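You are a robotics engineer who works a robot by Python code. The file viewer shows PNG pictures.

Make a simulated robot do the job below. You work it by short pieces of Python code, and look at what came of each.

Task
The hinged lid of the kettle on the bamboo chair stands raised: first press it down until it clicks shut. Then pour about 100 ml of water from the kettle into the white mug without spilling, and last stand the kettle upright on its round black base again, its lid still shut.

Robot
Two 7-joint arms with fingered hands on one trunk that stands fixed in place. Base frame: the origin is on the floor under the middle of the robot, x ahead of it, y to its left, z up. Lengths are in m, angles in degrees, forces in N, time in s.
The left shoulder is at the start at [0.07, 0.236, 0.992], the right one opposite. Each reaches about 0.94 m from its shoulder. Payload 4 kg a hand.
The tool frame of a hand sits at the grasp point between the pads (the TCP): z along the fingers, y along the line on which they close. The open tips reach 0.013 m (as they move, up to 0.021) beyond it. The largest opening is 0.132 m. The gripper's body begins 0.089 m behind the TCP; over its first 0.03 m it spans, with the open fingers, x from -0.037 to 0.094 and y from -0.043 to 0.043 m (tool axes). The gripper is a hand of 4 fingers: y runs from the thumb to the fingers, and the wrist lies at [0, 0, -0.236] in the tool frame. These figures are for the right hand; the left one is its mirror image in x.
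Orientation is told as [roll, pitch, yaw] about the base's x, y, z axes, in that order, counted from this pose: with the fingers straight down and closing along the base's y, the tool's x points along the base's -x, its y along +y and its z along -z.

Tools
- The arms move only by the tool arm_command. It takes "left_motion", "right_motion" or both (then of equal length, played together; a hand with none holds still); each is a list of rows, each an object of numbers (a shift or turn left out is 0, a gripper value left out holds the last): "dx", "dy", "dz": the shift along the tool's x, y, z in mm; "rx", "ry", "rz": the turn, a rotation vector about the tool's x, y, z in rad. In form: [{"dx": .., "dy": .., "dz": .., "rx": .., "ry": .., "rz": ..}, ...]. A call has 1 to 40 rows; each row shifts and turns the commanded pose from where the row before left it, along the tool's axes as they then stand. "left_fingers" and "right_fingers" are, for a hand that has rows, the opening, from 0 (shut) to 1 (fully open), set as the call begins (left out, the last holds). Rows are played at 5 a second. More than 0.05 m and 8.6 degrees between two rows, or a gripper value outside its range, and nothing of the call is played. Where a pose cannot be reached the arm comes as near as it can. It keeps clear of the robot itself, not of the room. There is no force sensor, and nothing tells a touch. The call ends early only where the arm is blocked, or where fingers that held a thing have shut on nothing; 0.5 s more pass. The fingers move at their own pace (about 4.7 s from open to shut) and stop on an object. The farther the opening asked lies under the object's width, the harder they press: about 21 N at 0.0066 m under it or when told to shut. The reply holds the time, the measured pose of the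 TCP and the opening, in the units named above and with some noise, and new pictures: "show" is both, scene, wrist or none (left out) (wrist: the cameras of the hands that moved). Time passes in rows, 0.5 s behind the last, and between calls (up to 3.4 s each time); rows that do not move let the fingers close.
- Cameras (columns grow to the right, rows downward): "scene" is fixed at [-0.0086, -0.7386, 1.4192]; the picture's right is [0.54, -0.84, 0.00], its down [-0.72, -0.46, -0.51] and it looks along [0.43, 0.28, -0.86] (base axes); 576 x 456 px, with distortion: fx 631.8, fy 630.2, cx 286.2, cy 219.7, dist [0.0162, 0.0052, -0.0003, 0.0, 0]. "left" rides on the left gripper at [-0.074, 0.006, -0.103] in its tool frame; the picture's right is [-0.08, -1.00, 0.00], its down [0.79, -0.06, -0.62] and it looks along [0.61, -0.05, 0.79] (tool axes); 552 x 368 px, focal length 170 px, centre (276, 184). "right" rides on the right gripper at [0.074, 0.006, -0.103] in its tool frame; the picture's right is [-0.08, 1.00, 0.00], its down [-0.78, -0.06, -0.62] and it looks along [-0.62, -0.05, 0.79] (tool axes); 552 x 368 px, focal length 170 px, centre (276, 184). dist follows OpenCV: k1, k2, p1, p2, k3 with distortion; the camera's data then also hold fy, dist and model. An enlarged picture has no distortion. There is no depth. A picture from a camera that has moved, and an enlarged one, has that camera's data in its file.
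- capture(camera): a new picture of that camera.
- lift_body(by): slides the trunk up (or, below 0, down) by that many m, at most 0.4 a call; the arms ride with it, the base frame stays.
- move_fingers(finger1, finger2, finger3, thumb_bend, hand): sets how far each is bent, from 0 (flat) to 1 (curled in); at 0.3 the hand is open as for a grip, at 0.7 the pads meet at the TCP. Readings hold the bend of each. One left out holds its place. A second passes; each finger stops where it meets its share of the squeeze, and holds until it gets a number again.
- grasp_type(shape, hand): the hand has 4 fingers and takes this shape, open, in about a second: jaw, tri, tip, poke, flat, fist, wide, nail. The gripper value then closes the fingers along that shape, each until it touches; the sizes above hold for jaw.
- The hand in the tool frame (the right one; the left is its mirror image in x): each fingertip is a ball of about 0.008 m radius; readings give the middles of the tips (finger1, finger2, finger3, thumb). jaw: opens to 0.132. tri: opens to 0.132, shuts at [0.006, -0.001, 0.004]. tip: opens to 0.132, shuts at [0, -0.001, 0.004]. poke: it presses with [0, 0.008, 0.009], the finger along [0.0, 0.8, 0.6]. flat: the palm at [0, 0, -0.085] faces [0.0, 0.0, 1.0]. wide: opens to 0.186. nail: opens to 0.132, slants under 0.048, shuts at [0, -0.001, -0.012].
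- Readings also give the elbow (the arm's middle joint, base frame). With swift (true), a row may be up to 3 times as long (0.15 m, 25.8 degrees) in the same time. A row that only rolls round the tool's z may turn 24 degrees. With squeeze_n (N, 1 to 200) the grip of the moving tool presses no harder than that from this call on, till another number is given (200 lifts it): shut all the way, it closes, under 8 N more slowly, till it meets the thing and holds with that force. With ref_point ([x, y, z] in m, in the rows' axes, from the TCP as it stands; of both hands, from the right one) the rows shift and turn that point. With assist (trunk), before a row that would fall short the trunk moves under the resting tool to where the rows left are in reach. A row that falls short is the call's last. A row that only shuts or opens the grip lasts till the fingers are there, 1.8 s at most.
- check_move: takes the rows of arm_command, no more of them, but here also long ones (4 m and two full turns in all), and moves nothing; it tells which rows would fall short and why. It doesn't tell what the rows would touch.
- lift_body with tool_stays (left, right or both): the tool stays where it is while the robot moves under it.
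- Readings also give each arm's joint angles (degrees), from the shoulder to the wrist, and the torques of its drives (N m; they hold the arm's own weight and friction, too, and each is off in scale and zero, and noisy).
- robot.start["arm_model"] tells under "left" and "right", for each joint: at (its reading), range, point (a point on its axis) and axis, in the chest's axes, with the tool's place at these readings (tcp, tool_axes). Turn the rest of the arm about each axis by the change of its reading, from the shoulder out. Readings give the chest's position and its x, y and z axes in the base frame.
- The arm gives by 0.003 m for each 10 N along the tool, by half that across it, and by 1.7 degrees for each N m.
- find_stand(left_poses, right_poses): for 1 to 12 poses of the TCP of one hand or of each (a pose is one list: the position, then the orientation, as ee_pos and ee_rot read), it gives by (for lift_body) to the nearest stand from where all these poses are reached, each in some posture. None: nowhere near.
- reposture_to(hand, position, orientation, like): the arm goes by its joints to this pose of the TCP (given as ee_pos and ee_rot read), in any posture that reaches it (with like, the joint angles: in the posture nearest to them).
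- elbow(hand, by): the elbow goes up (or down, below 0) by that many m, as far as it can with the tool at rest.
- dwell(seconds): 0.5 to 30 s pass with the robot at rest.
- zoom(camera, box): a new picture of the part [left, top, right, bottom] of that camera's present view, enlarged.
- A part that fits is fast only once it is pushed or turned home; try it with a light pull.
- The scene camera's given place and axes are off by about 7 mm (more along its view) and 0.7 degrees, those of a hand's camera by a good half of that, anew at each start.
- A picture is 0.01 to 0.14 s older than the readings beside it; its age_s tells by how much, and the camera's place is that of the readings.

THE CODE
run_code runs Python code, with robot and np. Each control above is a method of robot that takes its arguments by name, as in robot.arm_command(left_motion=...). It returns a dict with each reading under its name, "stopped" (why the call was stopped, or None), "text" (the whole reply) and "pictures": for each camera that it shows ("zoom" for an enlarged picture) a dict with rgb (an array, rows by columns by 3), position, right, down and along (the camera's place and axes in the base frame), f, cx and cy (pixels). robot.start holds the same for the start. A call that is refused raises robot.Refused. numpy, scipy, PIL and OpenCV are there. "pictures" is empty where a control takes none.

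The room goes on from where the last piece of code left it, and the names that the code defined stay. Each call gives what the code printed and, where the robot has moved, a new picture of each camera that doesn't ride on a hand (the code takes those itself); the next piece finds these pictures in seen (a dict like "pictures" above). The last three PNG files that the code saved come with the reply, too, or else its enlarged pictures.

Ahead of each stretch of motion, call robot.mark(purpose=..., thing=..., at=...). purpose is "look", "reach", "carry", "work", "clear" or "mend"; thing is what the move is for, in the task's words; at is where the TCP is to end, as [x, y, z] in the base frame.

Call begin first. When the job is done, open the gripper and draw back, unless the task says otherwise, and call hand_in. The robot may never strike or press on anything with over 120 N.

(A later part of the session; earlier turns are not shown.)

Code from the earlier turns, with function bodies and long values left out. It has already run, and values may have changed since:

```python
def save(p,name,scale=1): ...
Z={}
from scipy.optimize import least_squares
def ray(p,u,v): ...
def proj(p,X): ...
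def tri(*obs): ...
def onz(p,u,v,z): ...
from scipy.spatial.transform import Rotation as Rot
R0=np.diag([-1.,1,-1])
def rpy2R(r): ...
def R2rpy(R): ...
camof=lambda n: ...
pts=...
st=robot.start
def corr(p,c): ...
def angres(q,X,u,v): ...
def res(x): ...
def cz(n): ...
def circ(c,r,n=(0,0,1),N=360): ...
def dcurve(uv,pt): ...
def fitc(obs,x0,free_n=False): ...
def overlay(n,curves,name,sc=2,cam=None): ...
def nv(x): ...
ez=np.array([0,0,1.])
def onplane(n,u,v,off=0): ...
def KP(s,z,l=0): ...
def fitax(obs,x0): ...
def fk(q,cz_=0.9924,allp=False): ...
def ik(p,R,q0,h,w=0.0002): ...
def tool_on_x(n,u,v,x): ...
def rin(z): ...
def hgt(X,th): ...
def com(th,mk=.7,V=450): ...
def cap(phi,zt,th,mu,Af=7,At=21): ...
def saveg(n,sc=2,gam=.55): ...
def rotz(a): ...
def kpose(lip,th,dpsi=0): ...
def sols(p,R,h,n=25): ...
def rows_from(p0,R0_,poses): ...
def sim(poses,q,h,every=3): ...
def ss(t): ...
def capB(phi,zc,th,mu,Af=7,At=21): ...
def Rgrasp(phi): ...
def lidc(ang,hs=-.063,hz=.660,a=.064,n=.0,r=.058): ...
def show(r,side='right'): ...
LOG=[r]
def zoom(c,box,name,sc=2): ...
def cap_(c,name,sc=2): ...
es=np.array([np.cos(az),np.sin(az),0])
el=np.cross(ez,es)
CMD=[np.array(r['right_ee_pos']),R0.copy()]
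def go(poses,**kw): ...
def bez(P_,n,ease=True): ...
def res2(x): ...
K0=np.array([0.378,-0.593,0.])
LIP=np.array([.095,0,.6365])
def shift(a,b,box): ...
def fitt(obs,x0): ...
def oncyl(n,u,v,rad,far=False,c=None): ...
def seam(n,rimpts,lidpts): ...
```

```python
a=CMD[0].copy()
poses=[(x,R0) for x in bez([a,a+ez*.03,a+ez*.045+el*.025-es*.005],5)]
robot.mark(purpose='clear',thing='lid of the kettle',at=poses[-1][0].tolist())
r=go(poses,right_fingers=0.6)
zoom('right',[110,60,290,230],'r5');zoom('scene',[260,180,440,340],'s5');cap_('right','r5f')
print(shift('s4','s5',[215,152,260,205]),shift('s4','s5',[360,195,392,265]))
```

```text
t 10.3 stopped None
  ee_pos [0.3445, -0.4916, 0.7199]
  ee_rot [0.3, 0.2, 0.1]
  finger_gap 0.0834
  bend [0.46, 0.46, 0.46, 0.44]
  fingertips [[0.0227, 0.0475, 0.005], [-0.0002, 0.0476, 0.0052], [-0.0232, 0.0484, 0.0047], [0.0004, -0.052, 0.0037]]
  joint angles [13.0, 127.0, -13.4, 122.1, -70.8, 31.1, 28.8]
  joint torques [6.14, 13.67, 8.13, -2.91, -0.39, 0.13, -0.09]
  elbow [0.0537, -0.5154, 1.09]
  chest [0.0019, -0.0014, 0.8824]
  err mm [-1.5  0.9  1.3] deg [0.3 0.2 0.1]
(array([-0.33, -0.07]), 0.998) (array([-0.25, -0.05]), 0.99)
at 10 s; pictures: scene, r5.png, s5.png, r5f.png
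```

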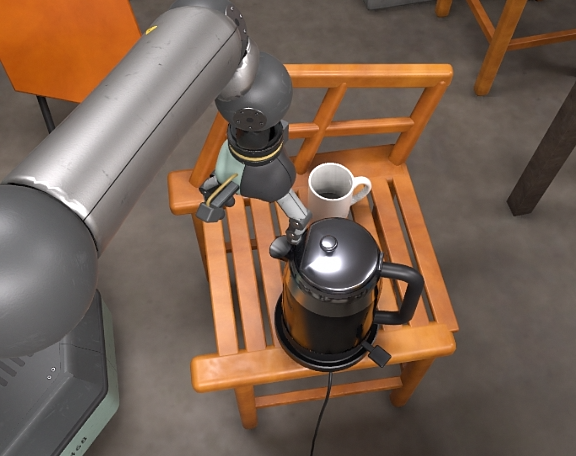

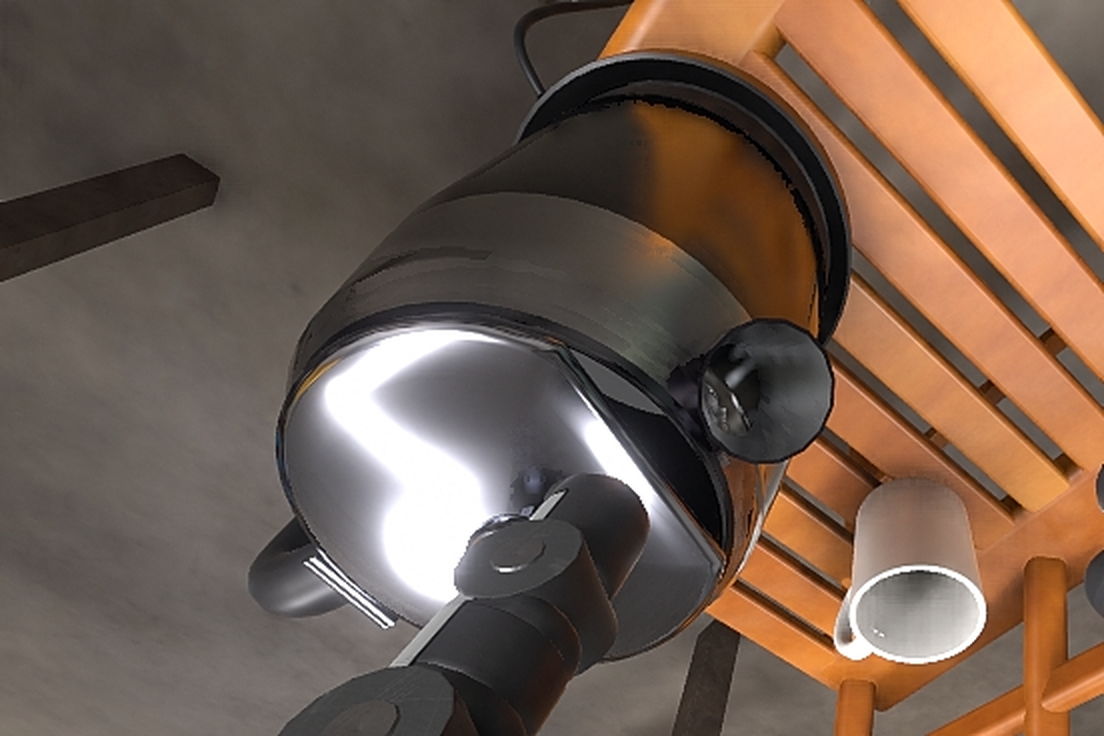

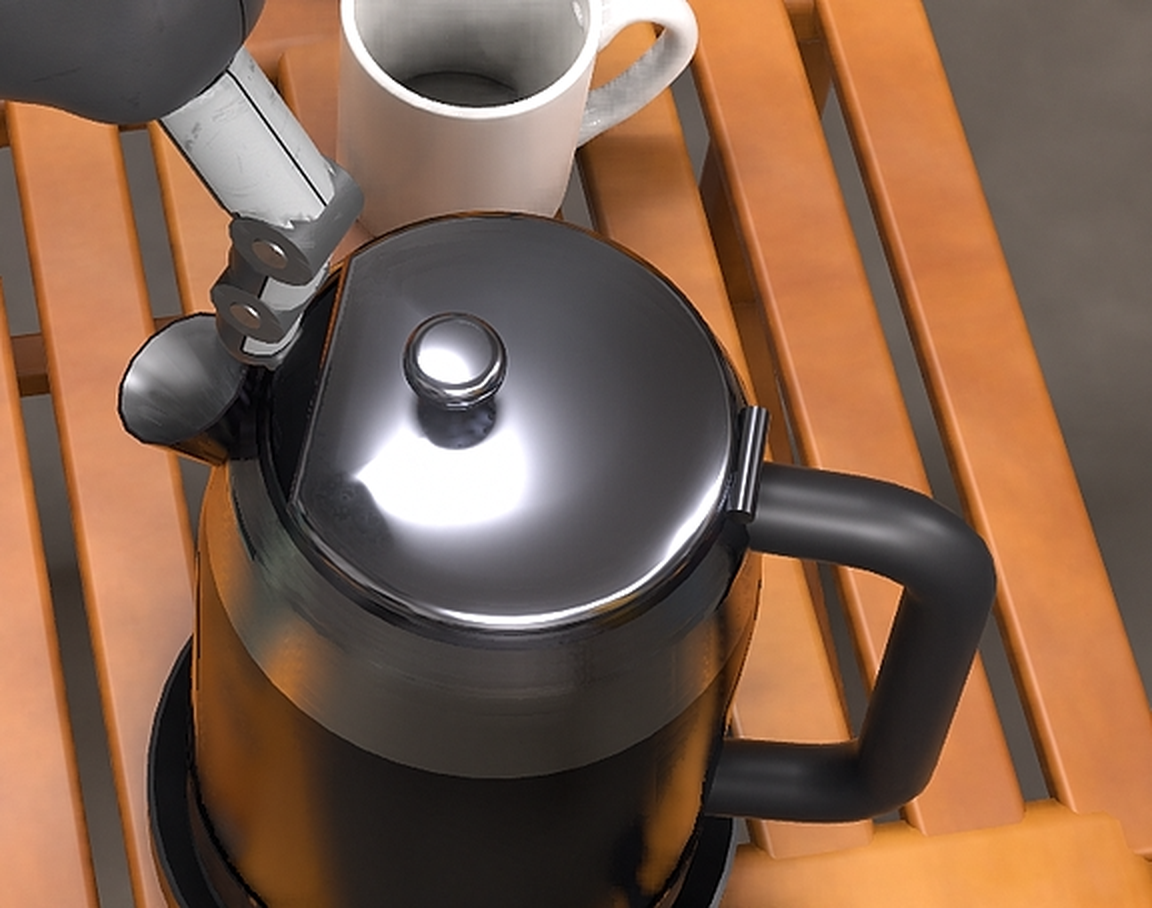

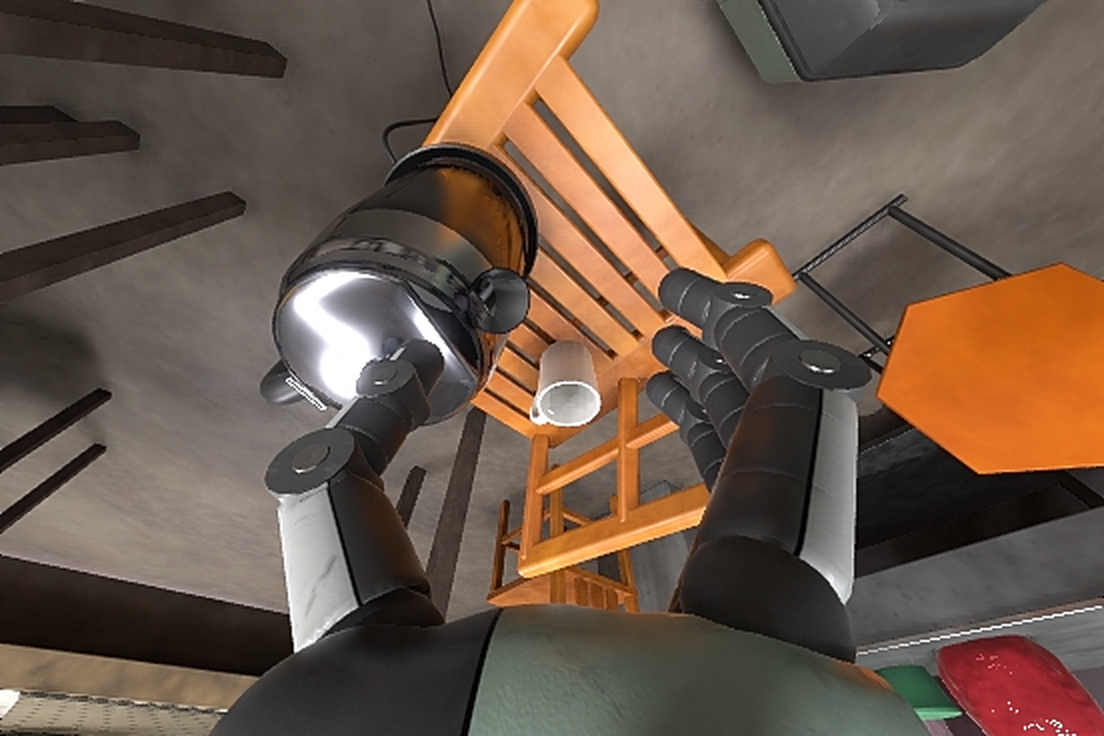

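```python
def tool_on_x(n,u,v,x,rd):
    R=rpy2R(rd['right_ee_rot']);o,d=ray(cz(n),u/2,v/2);o=R.T@(o-rd['right_ee_pos']);d=R.T@d;return (o+d*(x-o[0])/d[0]).round(4)
print('open f PIP',tool_on_x('r_fi',640,222,.0335,st),'DIP',tool_on_x('r_fi',586,96,.0325,st),'tip',tool_on_x('R',762,290,.023,st))
print('open t PIP',tool_on_x('r_th',393,296,.011,st),'DIP',tool_on_x('r_th',412,134,.010,st),'tip',tool_on_x('R',360,368,0,st))
print('f PIP',tool_on_x('r5f',820,358,.0335,r),'DIP',tool_on_x('r5f',740,294,.0325,r),'tip',tool_on_x('r5f',686,293,.023,r))
print('t PIP',tool_on_x('r5f',311,456,.011,r),'DIP',tool_on_x('r5f',385,375,.010,r),'tip',tool_on_x('r5f',420,363,0,r))
print('chord',tri((cz('s5'),292/2,503/2),(cz('r5'),566/2,345/2)),tri((cz('s5'),350/2,259/2),(cz('r5'),726/2,558/2)))
print('hinge',tri((cz('s5'),757/2,409/2),(cz('r5'),393/2,623/2)),tri((cz('s5'),741/2,515/2),(cz('r5'),311/2,558/2)))
for nm,(u,v) in dict(top0=(490,140),top1=(600,152),top2=(690,183),corner=(730,235),up=(715,290),mid=(697,350),low=(668,450),bot1=(600,492),bot0=(430,487),midL=(641,335),midR=(751,365)).items():
    print(nm,onplane('s_h',u/2,v/2))
```

```text
open f PIP [ 0.0335  0.0501 -0.0533] DIP [ 0.0325  0.0611 -0.0238] tip [ 0.023   0.0672 -0.0032]
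open t PIP [ 0.011  -0.0575 -0.0482] DIP [ 0.01   -0.0712 -0.0177] tip [ 0.     -0.0772  0.0013]
f PIP [ 0.0335  0.0524 -0.0524] DIP [ 0.0325  0.0507 -0.0233] tip [ 0.023   0.0452 -0.002 ]
t PIP [ 0.011  -0.0586 -0.0502] DIP [ 0.01   -0.0531 -0.018 ] tip [ 0.     -0.0508  0.0013]
chord (array([ 0.3321, -0.5624,  0.6623]), [0.0009, 0.0009]) (array([ 0.3967, -0.5393,  0.6627]), [0.0011, 0.0011])
hinge (array([ 0.4133, -0.6438,  0.6628]), [0.001, 0.001]) (array([ 0.3863, -0.6538,  0.6631]), [0.0014, 0.0014])
top0 [-0.0662  0.6423]
top1 [-0.0866  0.6464]
top2 [-0.1045  0.6412]
corner [-0.1155  0.6231]
up [-0.1171  0.5982]
mid [-0.1187  0.5694]
low [-0.1218  0.518 ]
bot1 [-0.112   0.4887]
bot0 [-0.0769  0.4722]
midL [-0.1071  0.5711]
midR [-0.13    0.5676]
at 10 s; pictures: none, as the robot has not moved
```

```python
K0=np.array([0.379,-0.593,0.]);az=np.radians(109.7);es=np.array([np.cos(az),np.sin(az),0]);el=np.cross(ez,es)
Rg=Rgrasp(30);BAR=KP(-.1195,.555);BT=np.array([0,.008,.003]);pg=BAR-Rg@BT
ppre=pg+el*.04
h=.8835
def tabled(p):
    c=np.array([.135,-.83]);u=np.array([1,-1])/2**.5;v=np.array([-1,-1])/2**.5
    d=p[:2]-c;return np.linalg.norm([max(0,-d@u),max(0,-d@v),max(0,.68-p[2],p[2]-.85)])
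def kettled(p):
    d=p-K0;return np.linalg.norm([max(0,np.hypot(*d[:2])-.072),max(0,p[2]-.69)])
HP=np.array([[.023,.048,.005],[-.023,.048,.005],[0,-.052,.004],[0,-.058,-.05],[.023,.054,-.05],[.08,.006,-.1]])
q0=np.array(r['right_joint angles'])
for q1g in [(-28,61,9,49,17,71,16),(-12,60,-15,35,55,75,50)]:
    q1,e=ik(ppre,Rg,np.array(q1g,float),h);print(q1.round(0),e)
    for t in np.linspace(0,1,11):
        p,R,ps,_=fk(q0+(q1-q0)*t,h,True);d=p-K0
        print(round(t,1),'s,l,z',np.round([d@es,d@el,p[2]],3),'ket',round(min(kettled(p+R@x) for x in HP),3),'tab',round(min(tabled(ps[3]+(ps[5]-ps[3])*u) for u in np.linspace(0,1,6)),3),ps[5].round(2))
```

```text
[-33.  60.  13.  48.  20.  75.  16.] 1.4589965894905688e-05
0.0 s,l,z [0.109 0.001 0.725] ket 0.031 tab 0.376 [ 0.34 -0.49  0.96]
0.1 s,l,z [ 0.119 -0.071  0.713] ket 0.021 tab 0.349 [ 0.38 -0.51  0.94]
0.2 s,l,z [ 0.121 -0.132  0.711] ket 0.06 tab 0.317 [ 0.41 -0.54  0.92]
0.3 s,l,z [ 0.11  -0.179  0.714] ket 0.083 tab 0.287 [ 0.43 -0.57  0.89]
0.4 s,l,z [ 0.086 -0.209  0.717] ket 0.062 tab 0.261 [ 0.44 -0.61  0.85]
0.5 s,l,z [ 0.048 -0.219  0.714] ket 0.035 tab 0.24 [ 0.44 -0.65  0.81]
0.6 s,l,z [ 0.003 -0.209  0.7  ] ket 0.011 tab 0.224 [ 0.42 -0.69  0.76]
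0.7 s,l,z [-0.044 -0.176  0.676] ket 0.0 tab 0.202 [ 0.38 -0.73  0.71]
0.8 s,l,z [-0.086 -0.121  0.64 ] ket 0.0 tab 0.165 [ 0.33 -0.77  0.65]
0.9 s,l,z [-0.115 -0.047  0.597] ket 0.0 tab 0.123 [ 0.25 -0.79  0.6 ]
1.0 s,l,z [-0.126  0.043  0.551] ket 0.011 tab 0.122 [ 0.16 -0.81  0.55]
[-15.  58.  -7.  30.  56.  80.  48.] 2.9400239741876348e-05
0.0 s,l,z [0.109 0.001 0.725] ket 0.031 tab 0.376 [ 0.34 -0.49  0.96]
0.1 s,l,z [ 0.109 -0.085  0.722] ket 0.026 tab 0.344 [ 0.38 -0.52  0.95]
0.2 s,l,z [ 0.095 -0.155  0.735] ket 0.075 tab 0.312 [ 0.41 -0.56  0.93]
0.3 s,l,z [ 0.064 -0.203  0.752] ket 0.099 tab 0.279 [ 0.43 -0.6   0.9 ]
0.4 s,l,z [ 0.021 -0.227  0.766] ket 0.085 tab 0.25 [ 0.44 -0.65  0.87]
0.5 s,l,z [-0.03  -0.224  0.768] ket 0.063 tab 0.223 [ 0.43 -0.7   0.83]
0.6 s,l,z [-0.079 -0.199  0.753] ket 0.033 tab 0.202 [ 0.41 -0.75  0.77]
0.7 s,l,z [-0.119 -0.154  0.721] ket 0.023 tab 0.178 [ 0.37 -0.78  0.72]
0.8 s,l,z [-0.142 -0.095  0.674] ket 0.029 tab 0.141 [ 0.31 -0.81  0.66]
0.9 s,l,z [-0.145 -0.028  0.616] ket 0.023 tab 0.11 [ 0.24 -0.82  0.6 ]
1.0 s,l,z [-0.126  0.043  0.551] ket 0.011 tab 0.127 [ 0.16 -0.81  0.55]
at 10 s; pictures: none, as the robot has not moved
```

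```python
def mkpath(ctrl,n,rp=1.0,Ra=None,Rb=None):
    Ra=CMD[1] if Ra is None else Ra;Rb=Rg if Rb is None else Rb
    w=Rot.from_matrix(Rb@Ra.T).as_rotvec();ps=bez(ctrl,n);ts=np.linspace(0,1,n+1)[1:]
    return [(p,Rot.from_rotvec(w*(.5*t+.5*ss(t))**rp).as_matrix()@Ra) for p,t in zip(ps,ts)]
def sim2(poses,q,h,every=2):
    for i,(p,R) in enumerate(poses):
        q,e=ik(p,R,np.array(q),h)
        if i%every==0 or i==len(poses)-1:
            ps=fk(q,h,True)[2];print(i,q.round(0),round(e,3),'ket',round(min(kettled(p+R@x) for x in HP),3),'tab',round(min(tabled(ps[3]+(ps[5]-ps[3])*u) for u in np.linspace(0,1,6)),3))
    return q
for rp in (1,1.5):
    path=mkpath([CMD[0],KP(0,.755,.03),KP(-.135,.78,.06),KP(-.128,.64,.05),ppre],20,rp)
    sim2(path+[(pg,Rg)],q0,h)
    print(robot.check_move(right_motion=rows_from(*CMD,path+[(pg,Rg)]))['text'])
```

```text
0 [ 16. 126. -17. 120. -70.  30.  26.] 0.0 ket 0.028 tab 0.363
2 [ 25. 126. -28. 116. -66.  31.  19.] 0.0 ket 0.035 tab 0.332
4 [ 34. 126. -39. 109. -60.  34.  12.] 0.0 ket 0.04 tab 0.283
6 [ 42. 125. -50. 101. -53.  39.   5.] 0.0 ket 0.041 tab 0.22
8 [ 51. 123. -63.  93. -44.  44.   1.] 0.0 ket 0.038 tab 0.149
10 [ 62. 119. -78.  86. -34.  49.  -0.] 0.0 ket 0.015 tab 0.087
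12 [ 79. 117. -98.  79. -22.  54.   0.] 0.0 ket 0.006 tab 0.055
14 [ 100.  115. -121.   72.  -12.   59.    0.] 0.0 ket 0.012 tab 0.038
16 [ 122.  117. -140.   63.   -7.   65.   -2.] 0.0 ket 0.012 tab 0.06
18 [ 145.  120. -146.   49.  -40.   70.  -31.] 0.041 ket 0.011 tab 0.107
20 [ 157.  123. -146.   47.  -54.   62.  -43.] 0.128 ket 0.001 tab 0.136
right hand would fall short: row 20, 21 (row 20: joint 3 at its end (1 is at the shoulder); short by 0.008 m and 2.0 degrees; another posture of the arm reaches the last pose; with assist the robot looks for a place from which the rows are in reach)
right fingertips at the last pose, as now bent (base frame): [[0.404, -0.661, 0.557], [0.408, -0.672, 0.576], [0.412, -0.682, 0.596], [0.436, -0.753, 0.526]]
0 [ 12. 127. -15. 119. -70.  31.  26.] 0.0 ket 0.028 tab 0.37
2 [ 15. 127. -20. 114. -70.  32.  19.] 0.0 ket 0.037 tab 0.349
4 [ 20. 127. -27. 106. -67.  34.  11.] 0.0 ket 0.044 tab 0.314
6 [ 26. 125. -36.  98. -63.  37.   4.] 0.0 ket 0.046 tab 0.264
8 [ 34. 122. -47.  91. -56.  41.  -1.] 0.0 ket 0.037 tab 0.2
10 [ 47. 118. -63.  85. -45.  45.  -3.] 0.0 ket 0.013 tab 0.128
12 [ 64. 115. -84.  80. -30.  50.  -2.] 0.0 ket 0.006 tab 0.077
14 [  87.  114. -111.   74.  -15.   56.    0.] 0.0 ket 0.012 tab 0.048
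16 [ 116.  115. -137.   65.   -7.   63.   -1.] 0.0 ket 0.012 tab 0.048
18 [ 144.  119. -146.   50.  -40.   69.  -31.] 0.027 ket 0.011 tab 0.103
20 [ 157.  123. -146.   47.  -54.   62.  -43.] 0.128 ket 0.001 tab 0.136
right hand would fall short: row 20, 21 (row 20: joint 3 at its end (1 is at the shoulder); short by 0.007 m and 2.0 degrees; another posture of the arm reaches the last pose; with assist the robot looks for a place from which the rows are in reach)
right fingertips at the last pose, as now bent (base frame): [[0.404, -0.661, 0.556], [0.407, -0.672, 0.576], [0.411, -0.682, 0.596], [0.436, -0.753, 0.526]]
at 10 s; pictures: scene
```

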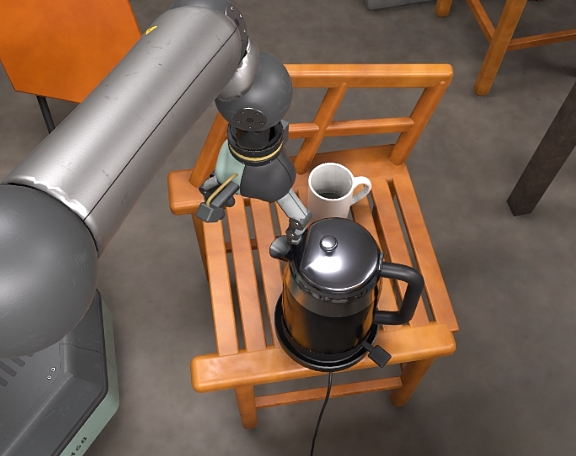

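```python
cap_('left','l6');zoom('left',[452,230,552,350],'l6t');saveg('l6t')
for z in (.69,.70,.71,.72): print(z,proj(cz('l6'),onz(cz('l_t3'),642/2,396/2,z)))
```

```text
0.69 [[538.95337672 263.98391491]]
0.7 [[540.16545526 264.98296403]]
0.71 [[541.45937001 266.04946619]]
0.72 [[542.84369856 267.19049143]]
at 10 s; pictures: l6.png, l6t.png
```

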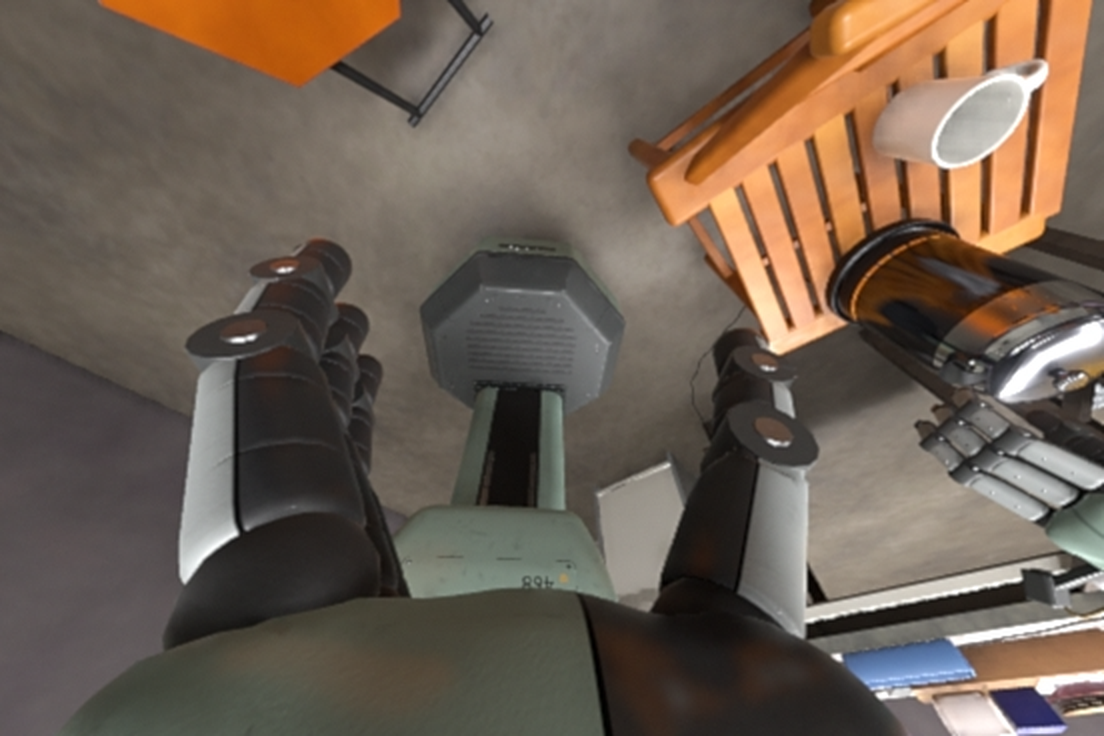

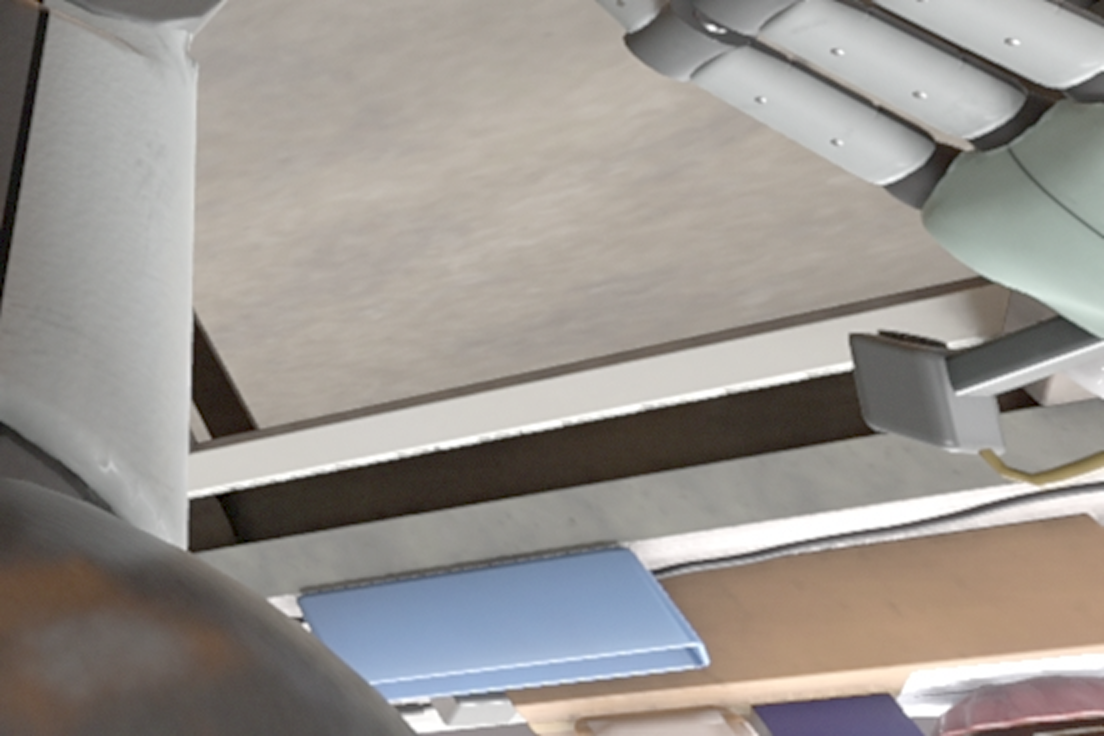

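```python
for z in (.68,.69,.70,.71,.72,.73):
    a=onz(cz('l_t3'),642/2,396/2,z);b=onz(cz('l_t3'),648/2,512/2,z);d=(b-a)/np.linalg.norm(b-a)
    c=onz(cz('l6t'),1006/2,300/2,z);print(z,a.round(3),d.round(2),'off',np.cross(d,c-a)[2].round(4),'far',onz(cz('l6t'),1025/2,393/2,z).round(3))
zoom('left',[516,258,552,302],'l6u');saveg('l6u')
```

```text
0.68 [ 0.099 -0.893  0.68 ] [-0.71 -0.7   0.  ] off 0.0036 far [-0.129 -1.149  0.68 ]
0.69 [ 0.111 -0.87   0.69 ] [-0.71 -0.7   0.  ] off 0.0004 far [-0.104 -1.108  0.69 ]
0.7 [ 0.123 -0.848  0.7  ] [-0.71 -0.7   0.  ] off -0.0027 far [-0.078 -1.067  0.7  ]
0.71 [ 0.135 -0.825  0.71 ] [-0.71 -0.7   0.  ] off -0.0059 far [-0.053 -1.025  0.71 ]
0.72 [ 0.147 -0.803  0.72 ] [-0.71 -0.7   0.  ] off -0.0091 far [-0.027 -0.984  0.72 ]
0.73 [ 0.159 -0.78   0.73 ] [-0.71 -0.7   0.  ] off -0.0123 far [-0.002 -0.943  0.73 ]
at 10 s; pictures: l6u.png
```

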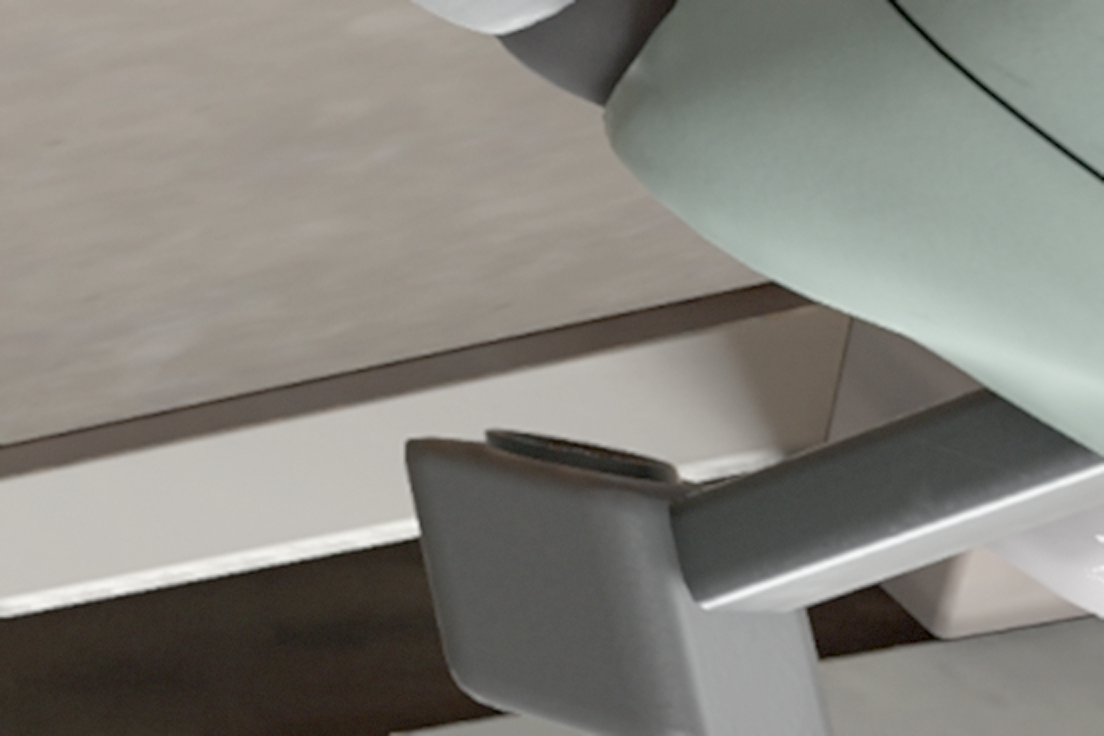

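```python
def tabled(p):
    c=np.array([.125,-.845]);u=np.array([1,-1])/2**.5;v=np.array([-1,-1])/2**.5
    d=p[:2]-c;return np.linalg.norm([max(0,-d@u),max(0,-d@v),max(0,.695-p[2],p[2]-.85)])
HP=np.array([[.023,.04,.005],[-.023,.048,.005],[0,-.052,.004],[0,-.058,-.05],[.023,.054,-.05],[.08,.006,-.1],[.03,.036,-.1]])
RA=rotz(-24)@Rot.from_rotvec(es*np.radians(14)).as_matrix()@Rg;print(RA[:,2])
pA=KP(-.135,.675,.075)
path=mkpath([CMD[0],KP(.06,.745,.07),KP(-.10,.745,.09),pA],16,1,Rb=RA)
q=sim2(path,q0,h);print(robot.check_move(right_motion=rows_from(*CMD,path))['text'])
D=.115
print('descent',[round(min(kettled(pA-ez*d+RA@x) for x in HP),3) for d in (0,.05,D)])
p2=mkpath([pA-ez*D,ppre],8,1,RA,Rg)
q=sim2(p2+[(pg,Rg)],q,h-D)
L0=KP(LIP[0],LIP[2]+.04)
p3=[kpose(L0+(np.array([.58,-.5,.53])-L0)*t+[0,0,.1*np.sin(np.pi*t)],80*t) for t in np.linspace(0,1,13)]
q=sim2(p3,q,h-D);q=sim2(p3[::-1]+[(pg,Rg),(ppre,Rg)],q,h-D,4)
print(max(np.degrees(np.linalg.norm([x['rx'],x['ry'],x['rz']])) for x in rows_from(*CMD,path)))
```

```text
[ 0.96756447 -0.07275154 -0.2419219 ]
0 [ 18. 126. -18. 122. -69.  30.  28.] 0.0 ket 0.027 tab 0.379
2 [ 33. 128. -33. 123. -64.  28.  26.] 0.0 ket 0.032 tab 0.355
4 [ 46. 133. -48. 122. -56.  27.  21.] 0.0 ket 0.034 tab 0.309
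6 [ 57. 135. -62. 118. -46.  27.  17.] 0.0 ket 0.036 tab 0.246
8 [ 67. 135. -75. 111. -36.  27.  14.] 0.0 ket 0.031 tab 0.186
10 [ 77. 134. -87. 105. -26.  28.  13.] 0.0 ket 0.021 tab 0.143
12 [ 88. 133. -99. 101. -17.  28.  12.] 0.0 ket 0.022 tab 0.123
14 [  97.  133. -109.   97.  -10.   28.   12.] 0.0 ket 0.033 tab 0.117
15 [ 101.  133. -113.   96.   -7.   29.   12.] 0.0 ket 0.036 tab 0.117
every row is in reach
right fingertips at the last pose, as now bent (base frame): [[0.362, -0.692, 0.679], [0.366, -0.704, 0.699], [0.37, -0.716, 0.718], [0.346, -0.789, 0.65]]
descent [np.float64(0.036), np.float64(0.036), np.float64(0.036)]
0 [ 102.  132. -114.   94.   -7.   32.   11.] 0.0 ket 0.034 tab 0.138
2 [ 105.  130. -118.   88.   -5.   41.   10.] 0.0 ket 0.028 tab 0.135
4 [ 111.  126. -123.   79.   -4.   53.    9.] 0.0 ket 0.023 tab 0.138
6 [ 118.  122. -129.   72.   -3.   63.    8.] 0.0 ket 0.018 tab 0.148
8 [ 124.  119. -134.   71.   -2.   62.    7.] 0.0 ket 0.008 tab 0.159
0 [ 118.  119. -125.   75.   -5.   60.    9.] 0.0 ket 0.008 tab 0.134
2 [ 112.  113. -115.   73.   -4.   57.    4.] 0.0 ket 0.024 tab 0.108
4 [ 104.  107. -102.   72.   -7.   54.   -4.] 0.0 ket 0.049 tab 0.13
6 [ 99. 102. -92.  71. -10.  51. -16.] 0.0 ket 0.083 tab 0.155
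8 [ 96. 100. -89.  73.  -9.  46. -27.] 0.0 ket 0.092 tab 0.179
10 [ 94.  99. -92.  78.  -2.  40. -38.] 0.0 ket 0.084 tab 0.206
12 [ 90.  97. -97.  84.   7.  33. -49.] 0.0 ket 0.084 tab 0.227
0 [ 90.  97. -97.  84.   7.  33. -49.] 0.0 ket 0.084 tab 0.227
4 [ 96. 100. -89.  73.  -9.  46. -27.] 0.0 ket 0.092 tab 0.179
8 [ 106.  107. -103.   72.   -8.   54.   -5.] 0.0 ket 0.049 tab 0.13
12 [ 120.  120. -125.   75.   -9.   60.    7.] 0.0 ket 0.008 tab 0.134
14 [ 121.  121. -130.   69.   -7.   66.    4.] 0.0 ket 0.017 tab 0.151
6.409821928989918
at 10 s; pictures: scene
```

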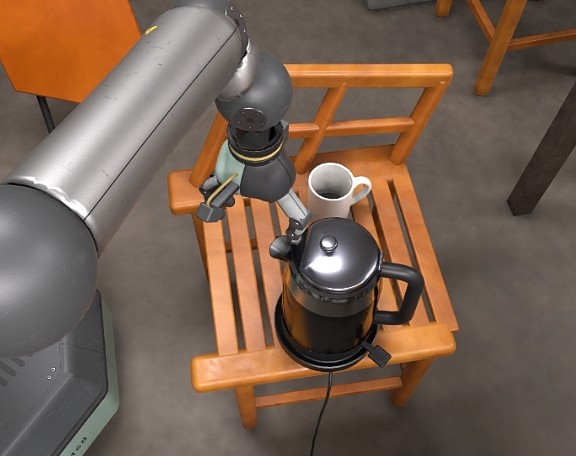

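```python
b0=onz(cz('L'),665/2,438/2,0);print('bin',b0,onz(cz('L'),595/2,470/2,0),tri((cz('L'),665/2,438/2),(cz('l6'),668/2,457/2)))
assert b0[0]<-.25
robot.mark(purpose='reach',thing='handle of the kettle',at=pg.tolist())
r=go(path,right_fingers=0.45)
cap_('right','r7')
if r['stopped'] is None and r['right_elbow'][0]>-.2:
    c0=np.array(r['chest position']);r=robot.lift_body(by=-D);show(r);LOG.append(r);CMD[0]=CMD[0]-ez*D
    print(np.array(r['right_ee_pos'])-CMD[0]);cap_('right','r8')
```

```text
bin [-0.64526019 -0.65780504  0.        ] [-0.91882734 -0.36758477  0.        ] (array([-0.6665, -0.6617, -0.0175]), [0.0064, 0.0064])
t 13.9 stopped None
  ee_pos [0.3523, -0.7459, 0.6762]
  ee_rot [63.7, -57.0, -71.5]
  finger_gap 0.0585
  bend [0.52, 0.52, 0.52, 0.52]
  fingertips [[0.0228, 0.0369, 0.005], [-0.0002, 0.0374, 0.0052], [-0.0225, 0.0368, 0.0053], [-0.0006, -0.0395, 0.0049]]
  joint angles [101.4, 134.3, -111.4, 96.8, -9.5, 28.8, 10.8]
  joint torques [-5.32, -4.86, 11.06, 2.9, 1.64, 0.35, -0.04]
  elbow [-0.1454, -0.5006, 0.8304]
  chest [0.0008, -0.0019, 0.8835]
  err mm [-1.6 -0.5  1.2] deg [ 0.2  -0.05  0.24]
t 15.9 stopped None
  ee_pos [0.3498, -0.7461, 0.5618]
  ee_rot [63.4, -57.1, -71.4]
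  finger_gap 0.0585
  bend [0.52, 0.52, 0.52, 0.52]
  fingertips [[0.0228, 0.0369, 0.005], [-0.0002, 0.0374, 0.0052], [-0.0225, 0.0368, 0.0053], [-0.0006, -0.0395, 0.0049]]
  joint angles [101.8, 134.5, -110.9, 96.9, -10.5, 28.7, 10.5]
  joint torques [-4.38, -5.74, 10.64, 2.02, 1.69, 0.55, -0.06]
  elbow [-0.1459, -0.5063, 0.711]
  chest [0.0006, -0.002, 0.7664]
[-0.00409757 -0.00071933  0.0018    ]
at 16 s; pictures: scene, r7.png, r8.png
```

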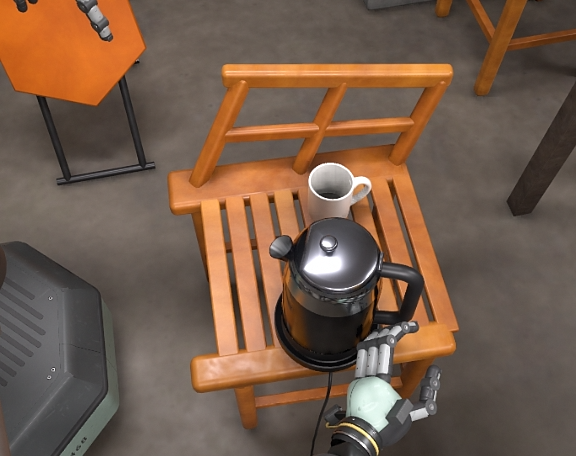

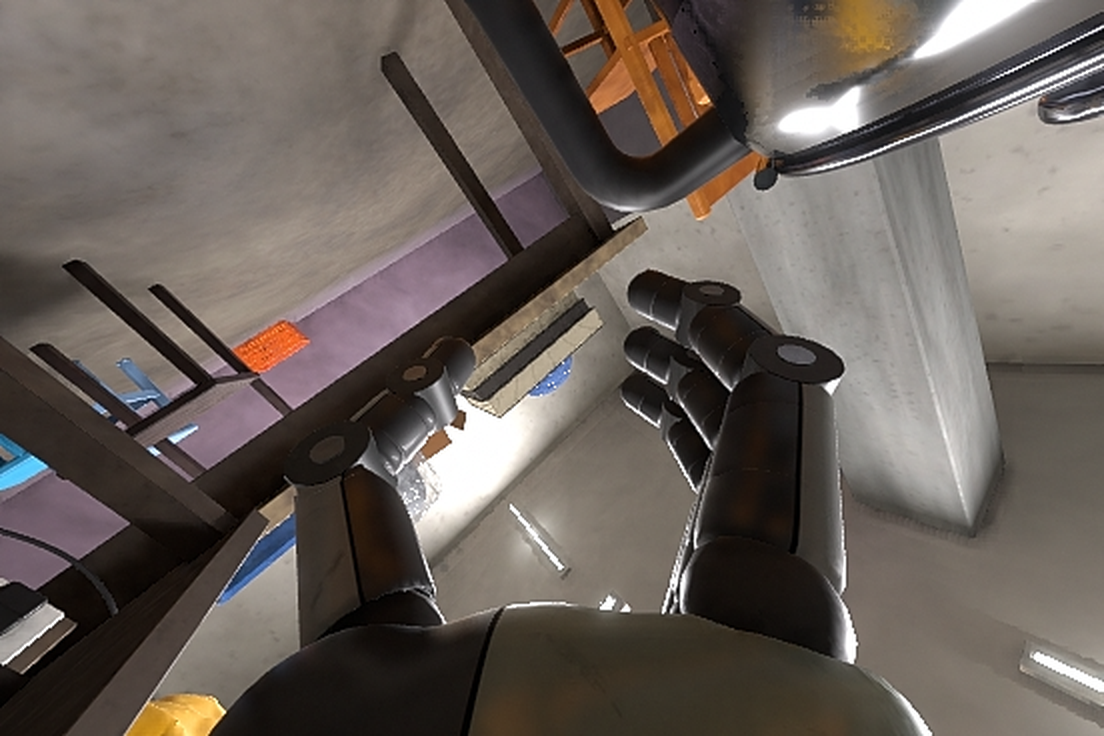

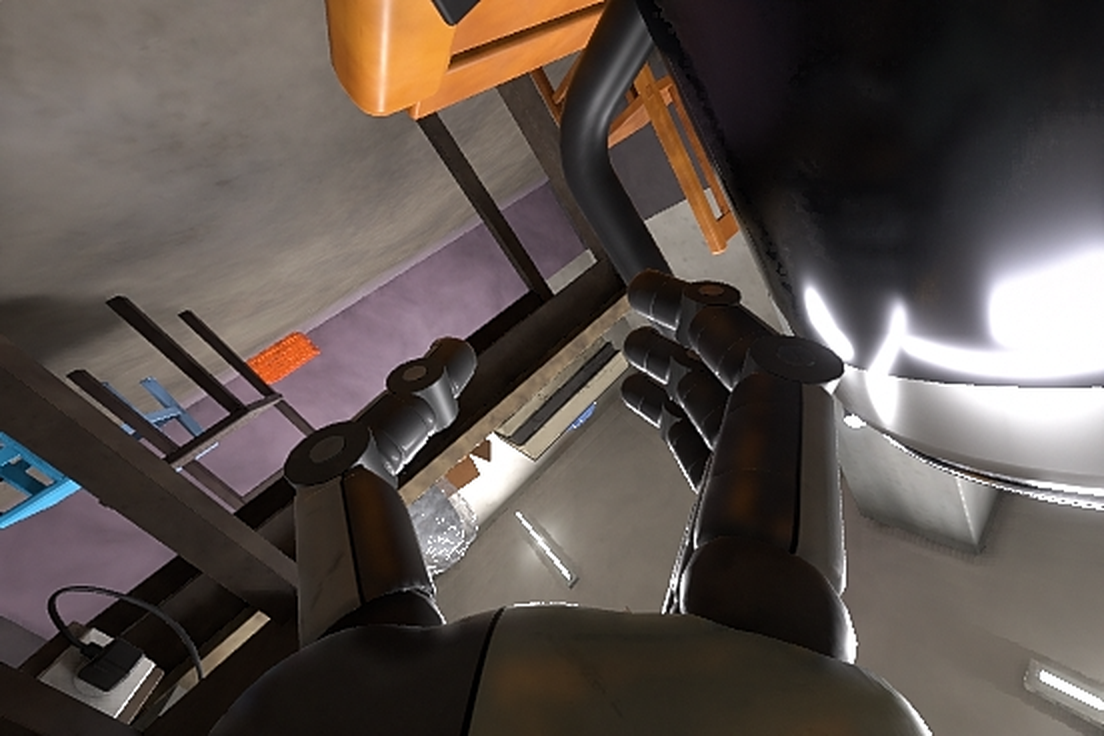

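```python
HC=np.array([(-.0662,.6423),(-.0866,.6464),(-.1045,.6412),(-.1155,.6231),(-.1171,.5982),(-.1187,.5694),(-.1218,.518),(-.112,.4887),(-.0769,.4722)])
def hcurves():
    t=np.gradient(HC,axis=0);t/=np.linalg.norm(t,axis=1)[:,None];n=np.stack([-t[:,1],t[:,0]],1)
    return [np.array([KP(*x) for x in HC+n*o]) for o in (0,.0112,-.0112)]+[circ(KP(0,.6),.069),circ(KP(0,.53),.072)]
overlay('r7',hcurves(),'r7o.png');overlay('r8',hcurves(),'r8o.png');zoom('scene',[320,250,470,430],'s8')
```

```text
at 16 s; pictures: r7o.png, r8o.png, s8.png
```

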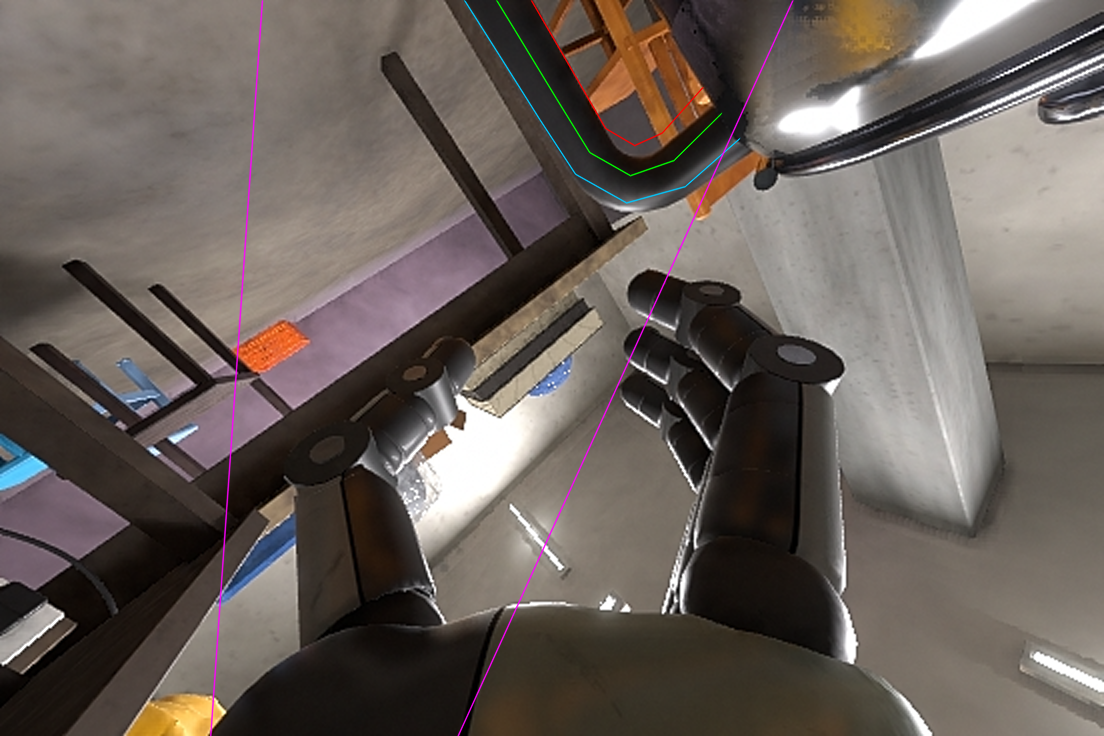

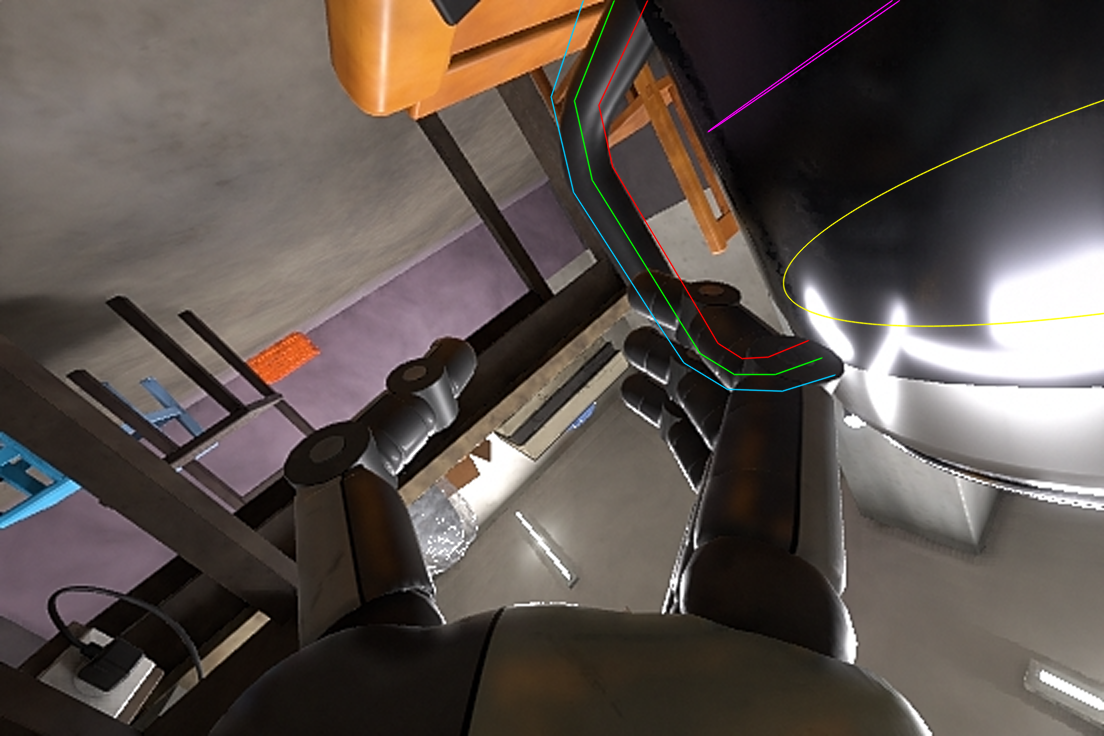

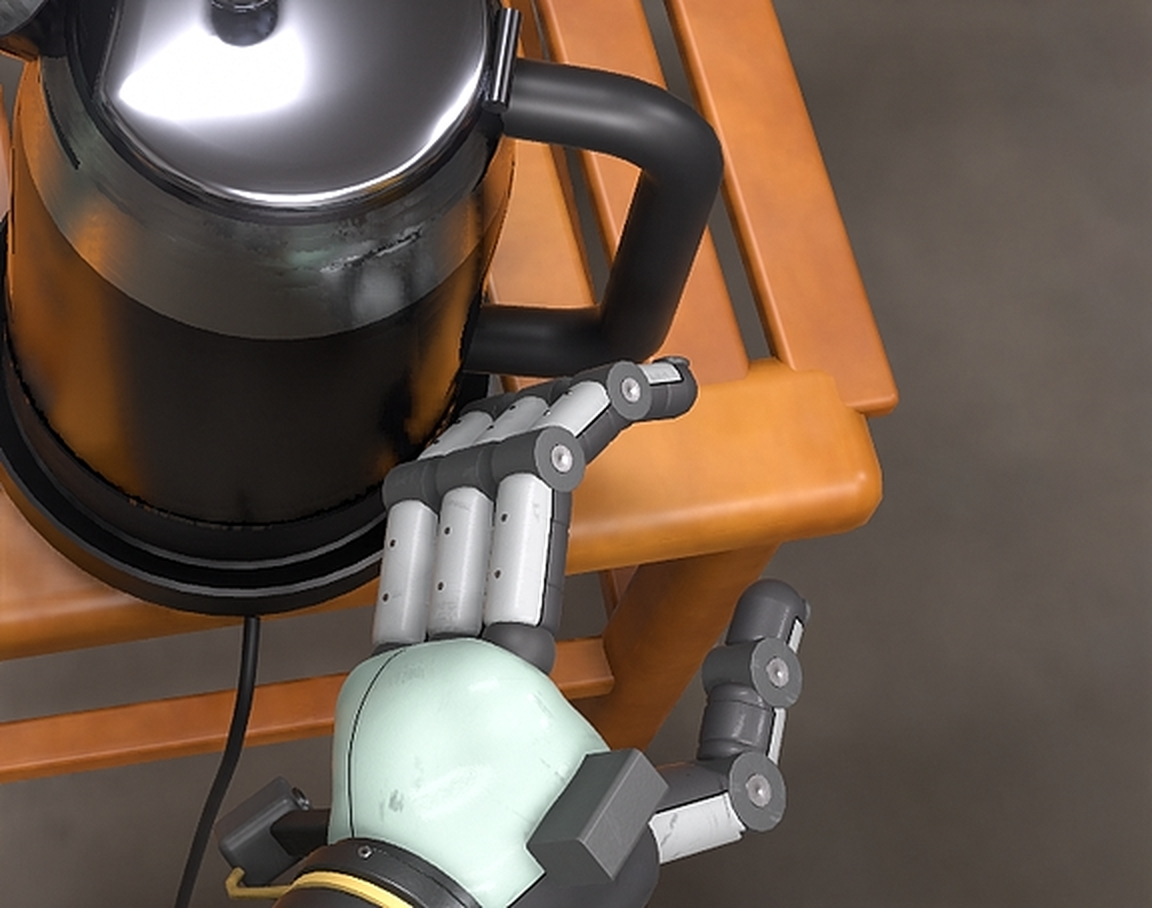

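```python
Rn=rpy2R(r['right_ee_rot']);pn=np.array(r['right_ee_pos'])
for t in r['right_fingertips']: print(proj(cz('s8'),pn+Rn@np.array(t))*2)
hp=[(490,140),(600,152),(650,163),(690,183),(718,208),(728,240),(715,290),(697,350),(668,450),(645,478),(600,492),(520,490),(430,487)]
def hmodel(off): return np.array([onplane('s_h',u/2,v/2,off) for u,v in hp])
for off in (0,.002,.003,.004,.005):
    H=hmodel(off);C=np.array([KP(a,b,off) for a,b in H])
    print(off,[round(dcurve(proj(cz(n),C)*2,np.array(p)),1) for n,p in [('r7',(700,157)),('r7',(640,184)),('r7',(560,105)),('r8',(610,60)),('r8',(586,135)),('r8',(625,228))]])
print('hinge end',proj(cz('r7'),[0.3863,-0.6538,0.6631])*2,(766,179))
print(hmodel(.003))
```

```text
[[554.90757969 418.68931319]]
[[608.68724277 402.6032537 ]]
[[665.14917706 389.58009964]]
[[772.63042849 608.2053066 ]]
0 [np.float64(21.7), np.float64(14.8), np.float64(0.7), np.float64(25.0), np.float64(12.4), np.float64(2.2)]
0.002 [np.float64(11.7), np.float64(5.8), np.float64(0.5), np.float64(16.0), np.float64(9.3), np.float64(3.4)]
0.003 [np.float64(6.7), np.float64(1.2), np.float64(1.4), np.float64(11.2), np.float64(7.2), np.float64(4.0)]
0.004 [np.float64(1.7), np.float64(3.3), np.float64(1.9), np.float64(6.6), np.float64(5.0), np.float64(4.6)]
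0.005 [np.float64(3.6), np.float64(7.8), np.float64(2.4), np.float64(1.8), np.float64(2.9), np.float64(5.3)]
hinge end [[760.99105604 163.13777699]] (766, 179)
[[-0.0656  0.6459]
 [-0.0859  0.6498]
 [-0.0954  0.6493]
 [-0.1038  0.6445]
 [-0.1105  0.6366]
 [-0.1147  0.6241]
 [-0.1164  0.6016]
 [-0.118   0.5729]
 [-0.121   0.5217]
 [-0.119   0.5049]
 [-0.1113  0.4926]
 [-0.095   0.4849]
 [-0.0762  0.4764]]
at 16 s; pictures: none, as the robot has not moved
```

```python
zoom('right',[155,0,305,100],'r8z')
pts['h1']=[('s5',741,516),('r5',311,558),('r7',766,179),('r4',84,605)]
pts['h2']=[('s5',757,409),('r5',393,623),('r4',213,678)]
pts['c1']=[('s5',292,503),('r5',566,345),('r4',360,321)]
pts['c2']=[('s5',350,259),('r5',726,558)]
pts['kn2']=[('s5',456,361),('r4',302,609)]
pts['N'].append(('r5',880,633));pts['J'].append(('r5',1040,511));pts['I'].append(('r5',1072,481))
shot={'r_c':0,'r_m':0,'R':0,'r_k':0,'r_in':0,'r_th':0,'r2':1,'r2s':1,'r2k':1,'r4':2,'r5':3,'r7':4,'r8':5,'r8z':5}
for k_ in ['M','sw']: print(proj(cz('r8z'),tri(*[(cz(n),u/2,v/2) for n,u,v in pts[k_]])[0])*2)
```

```text
[[336.46266083 375.5827101 ]]
[[ 288.87579835 -324.0599976 ]]
at 16 s; pictures: r8z.png
```

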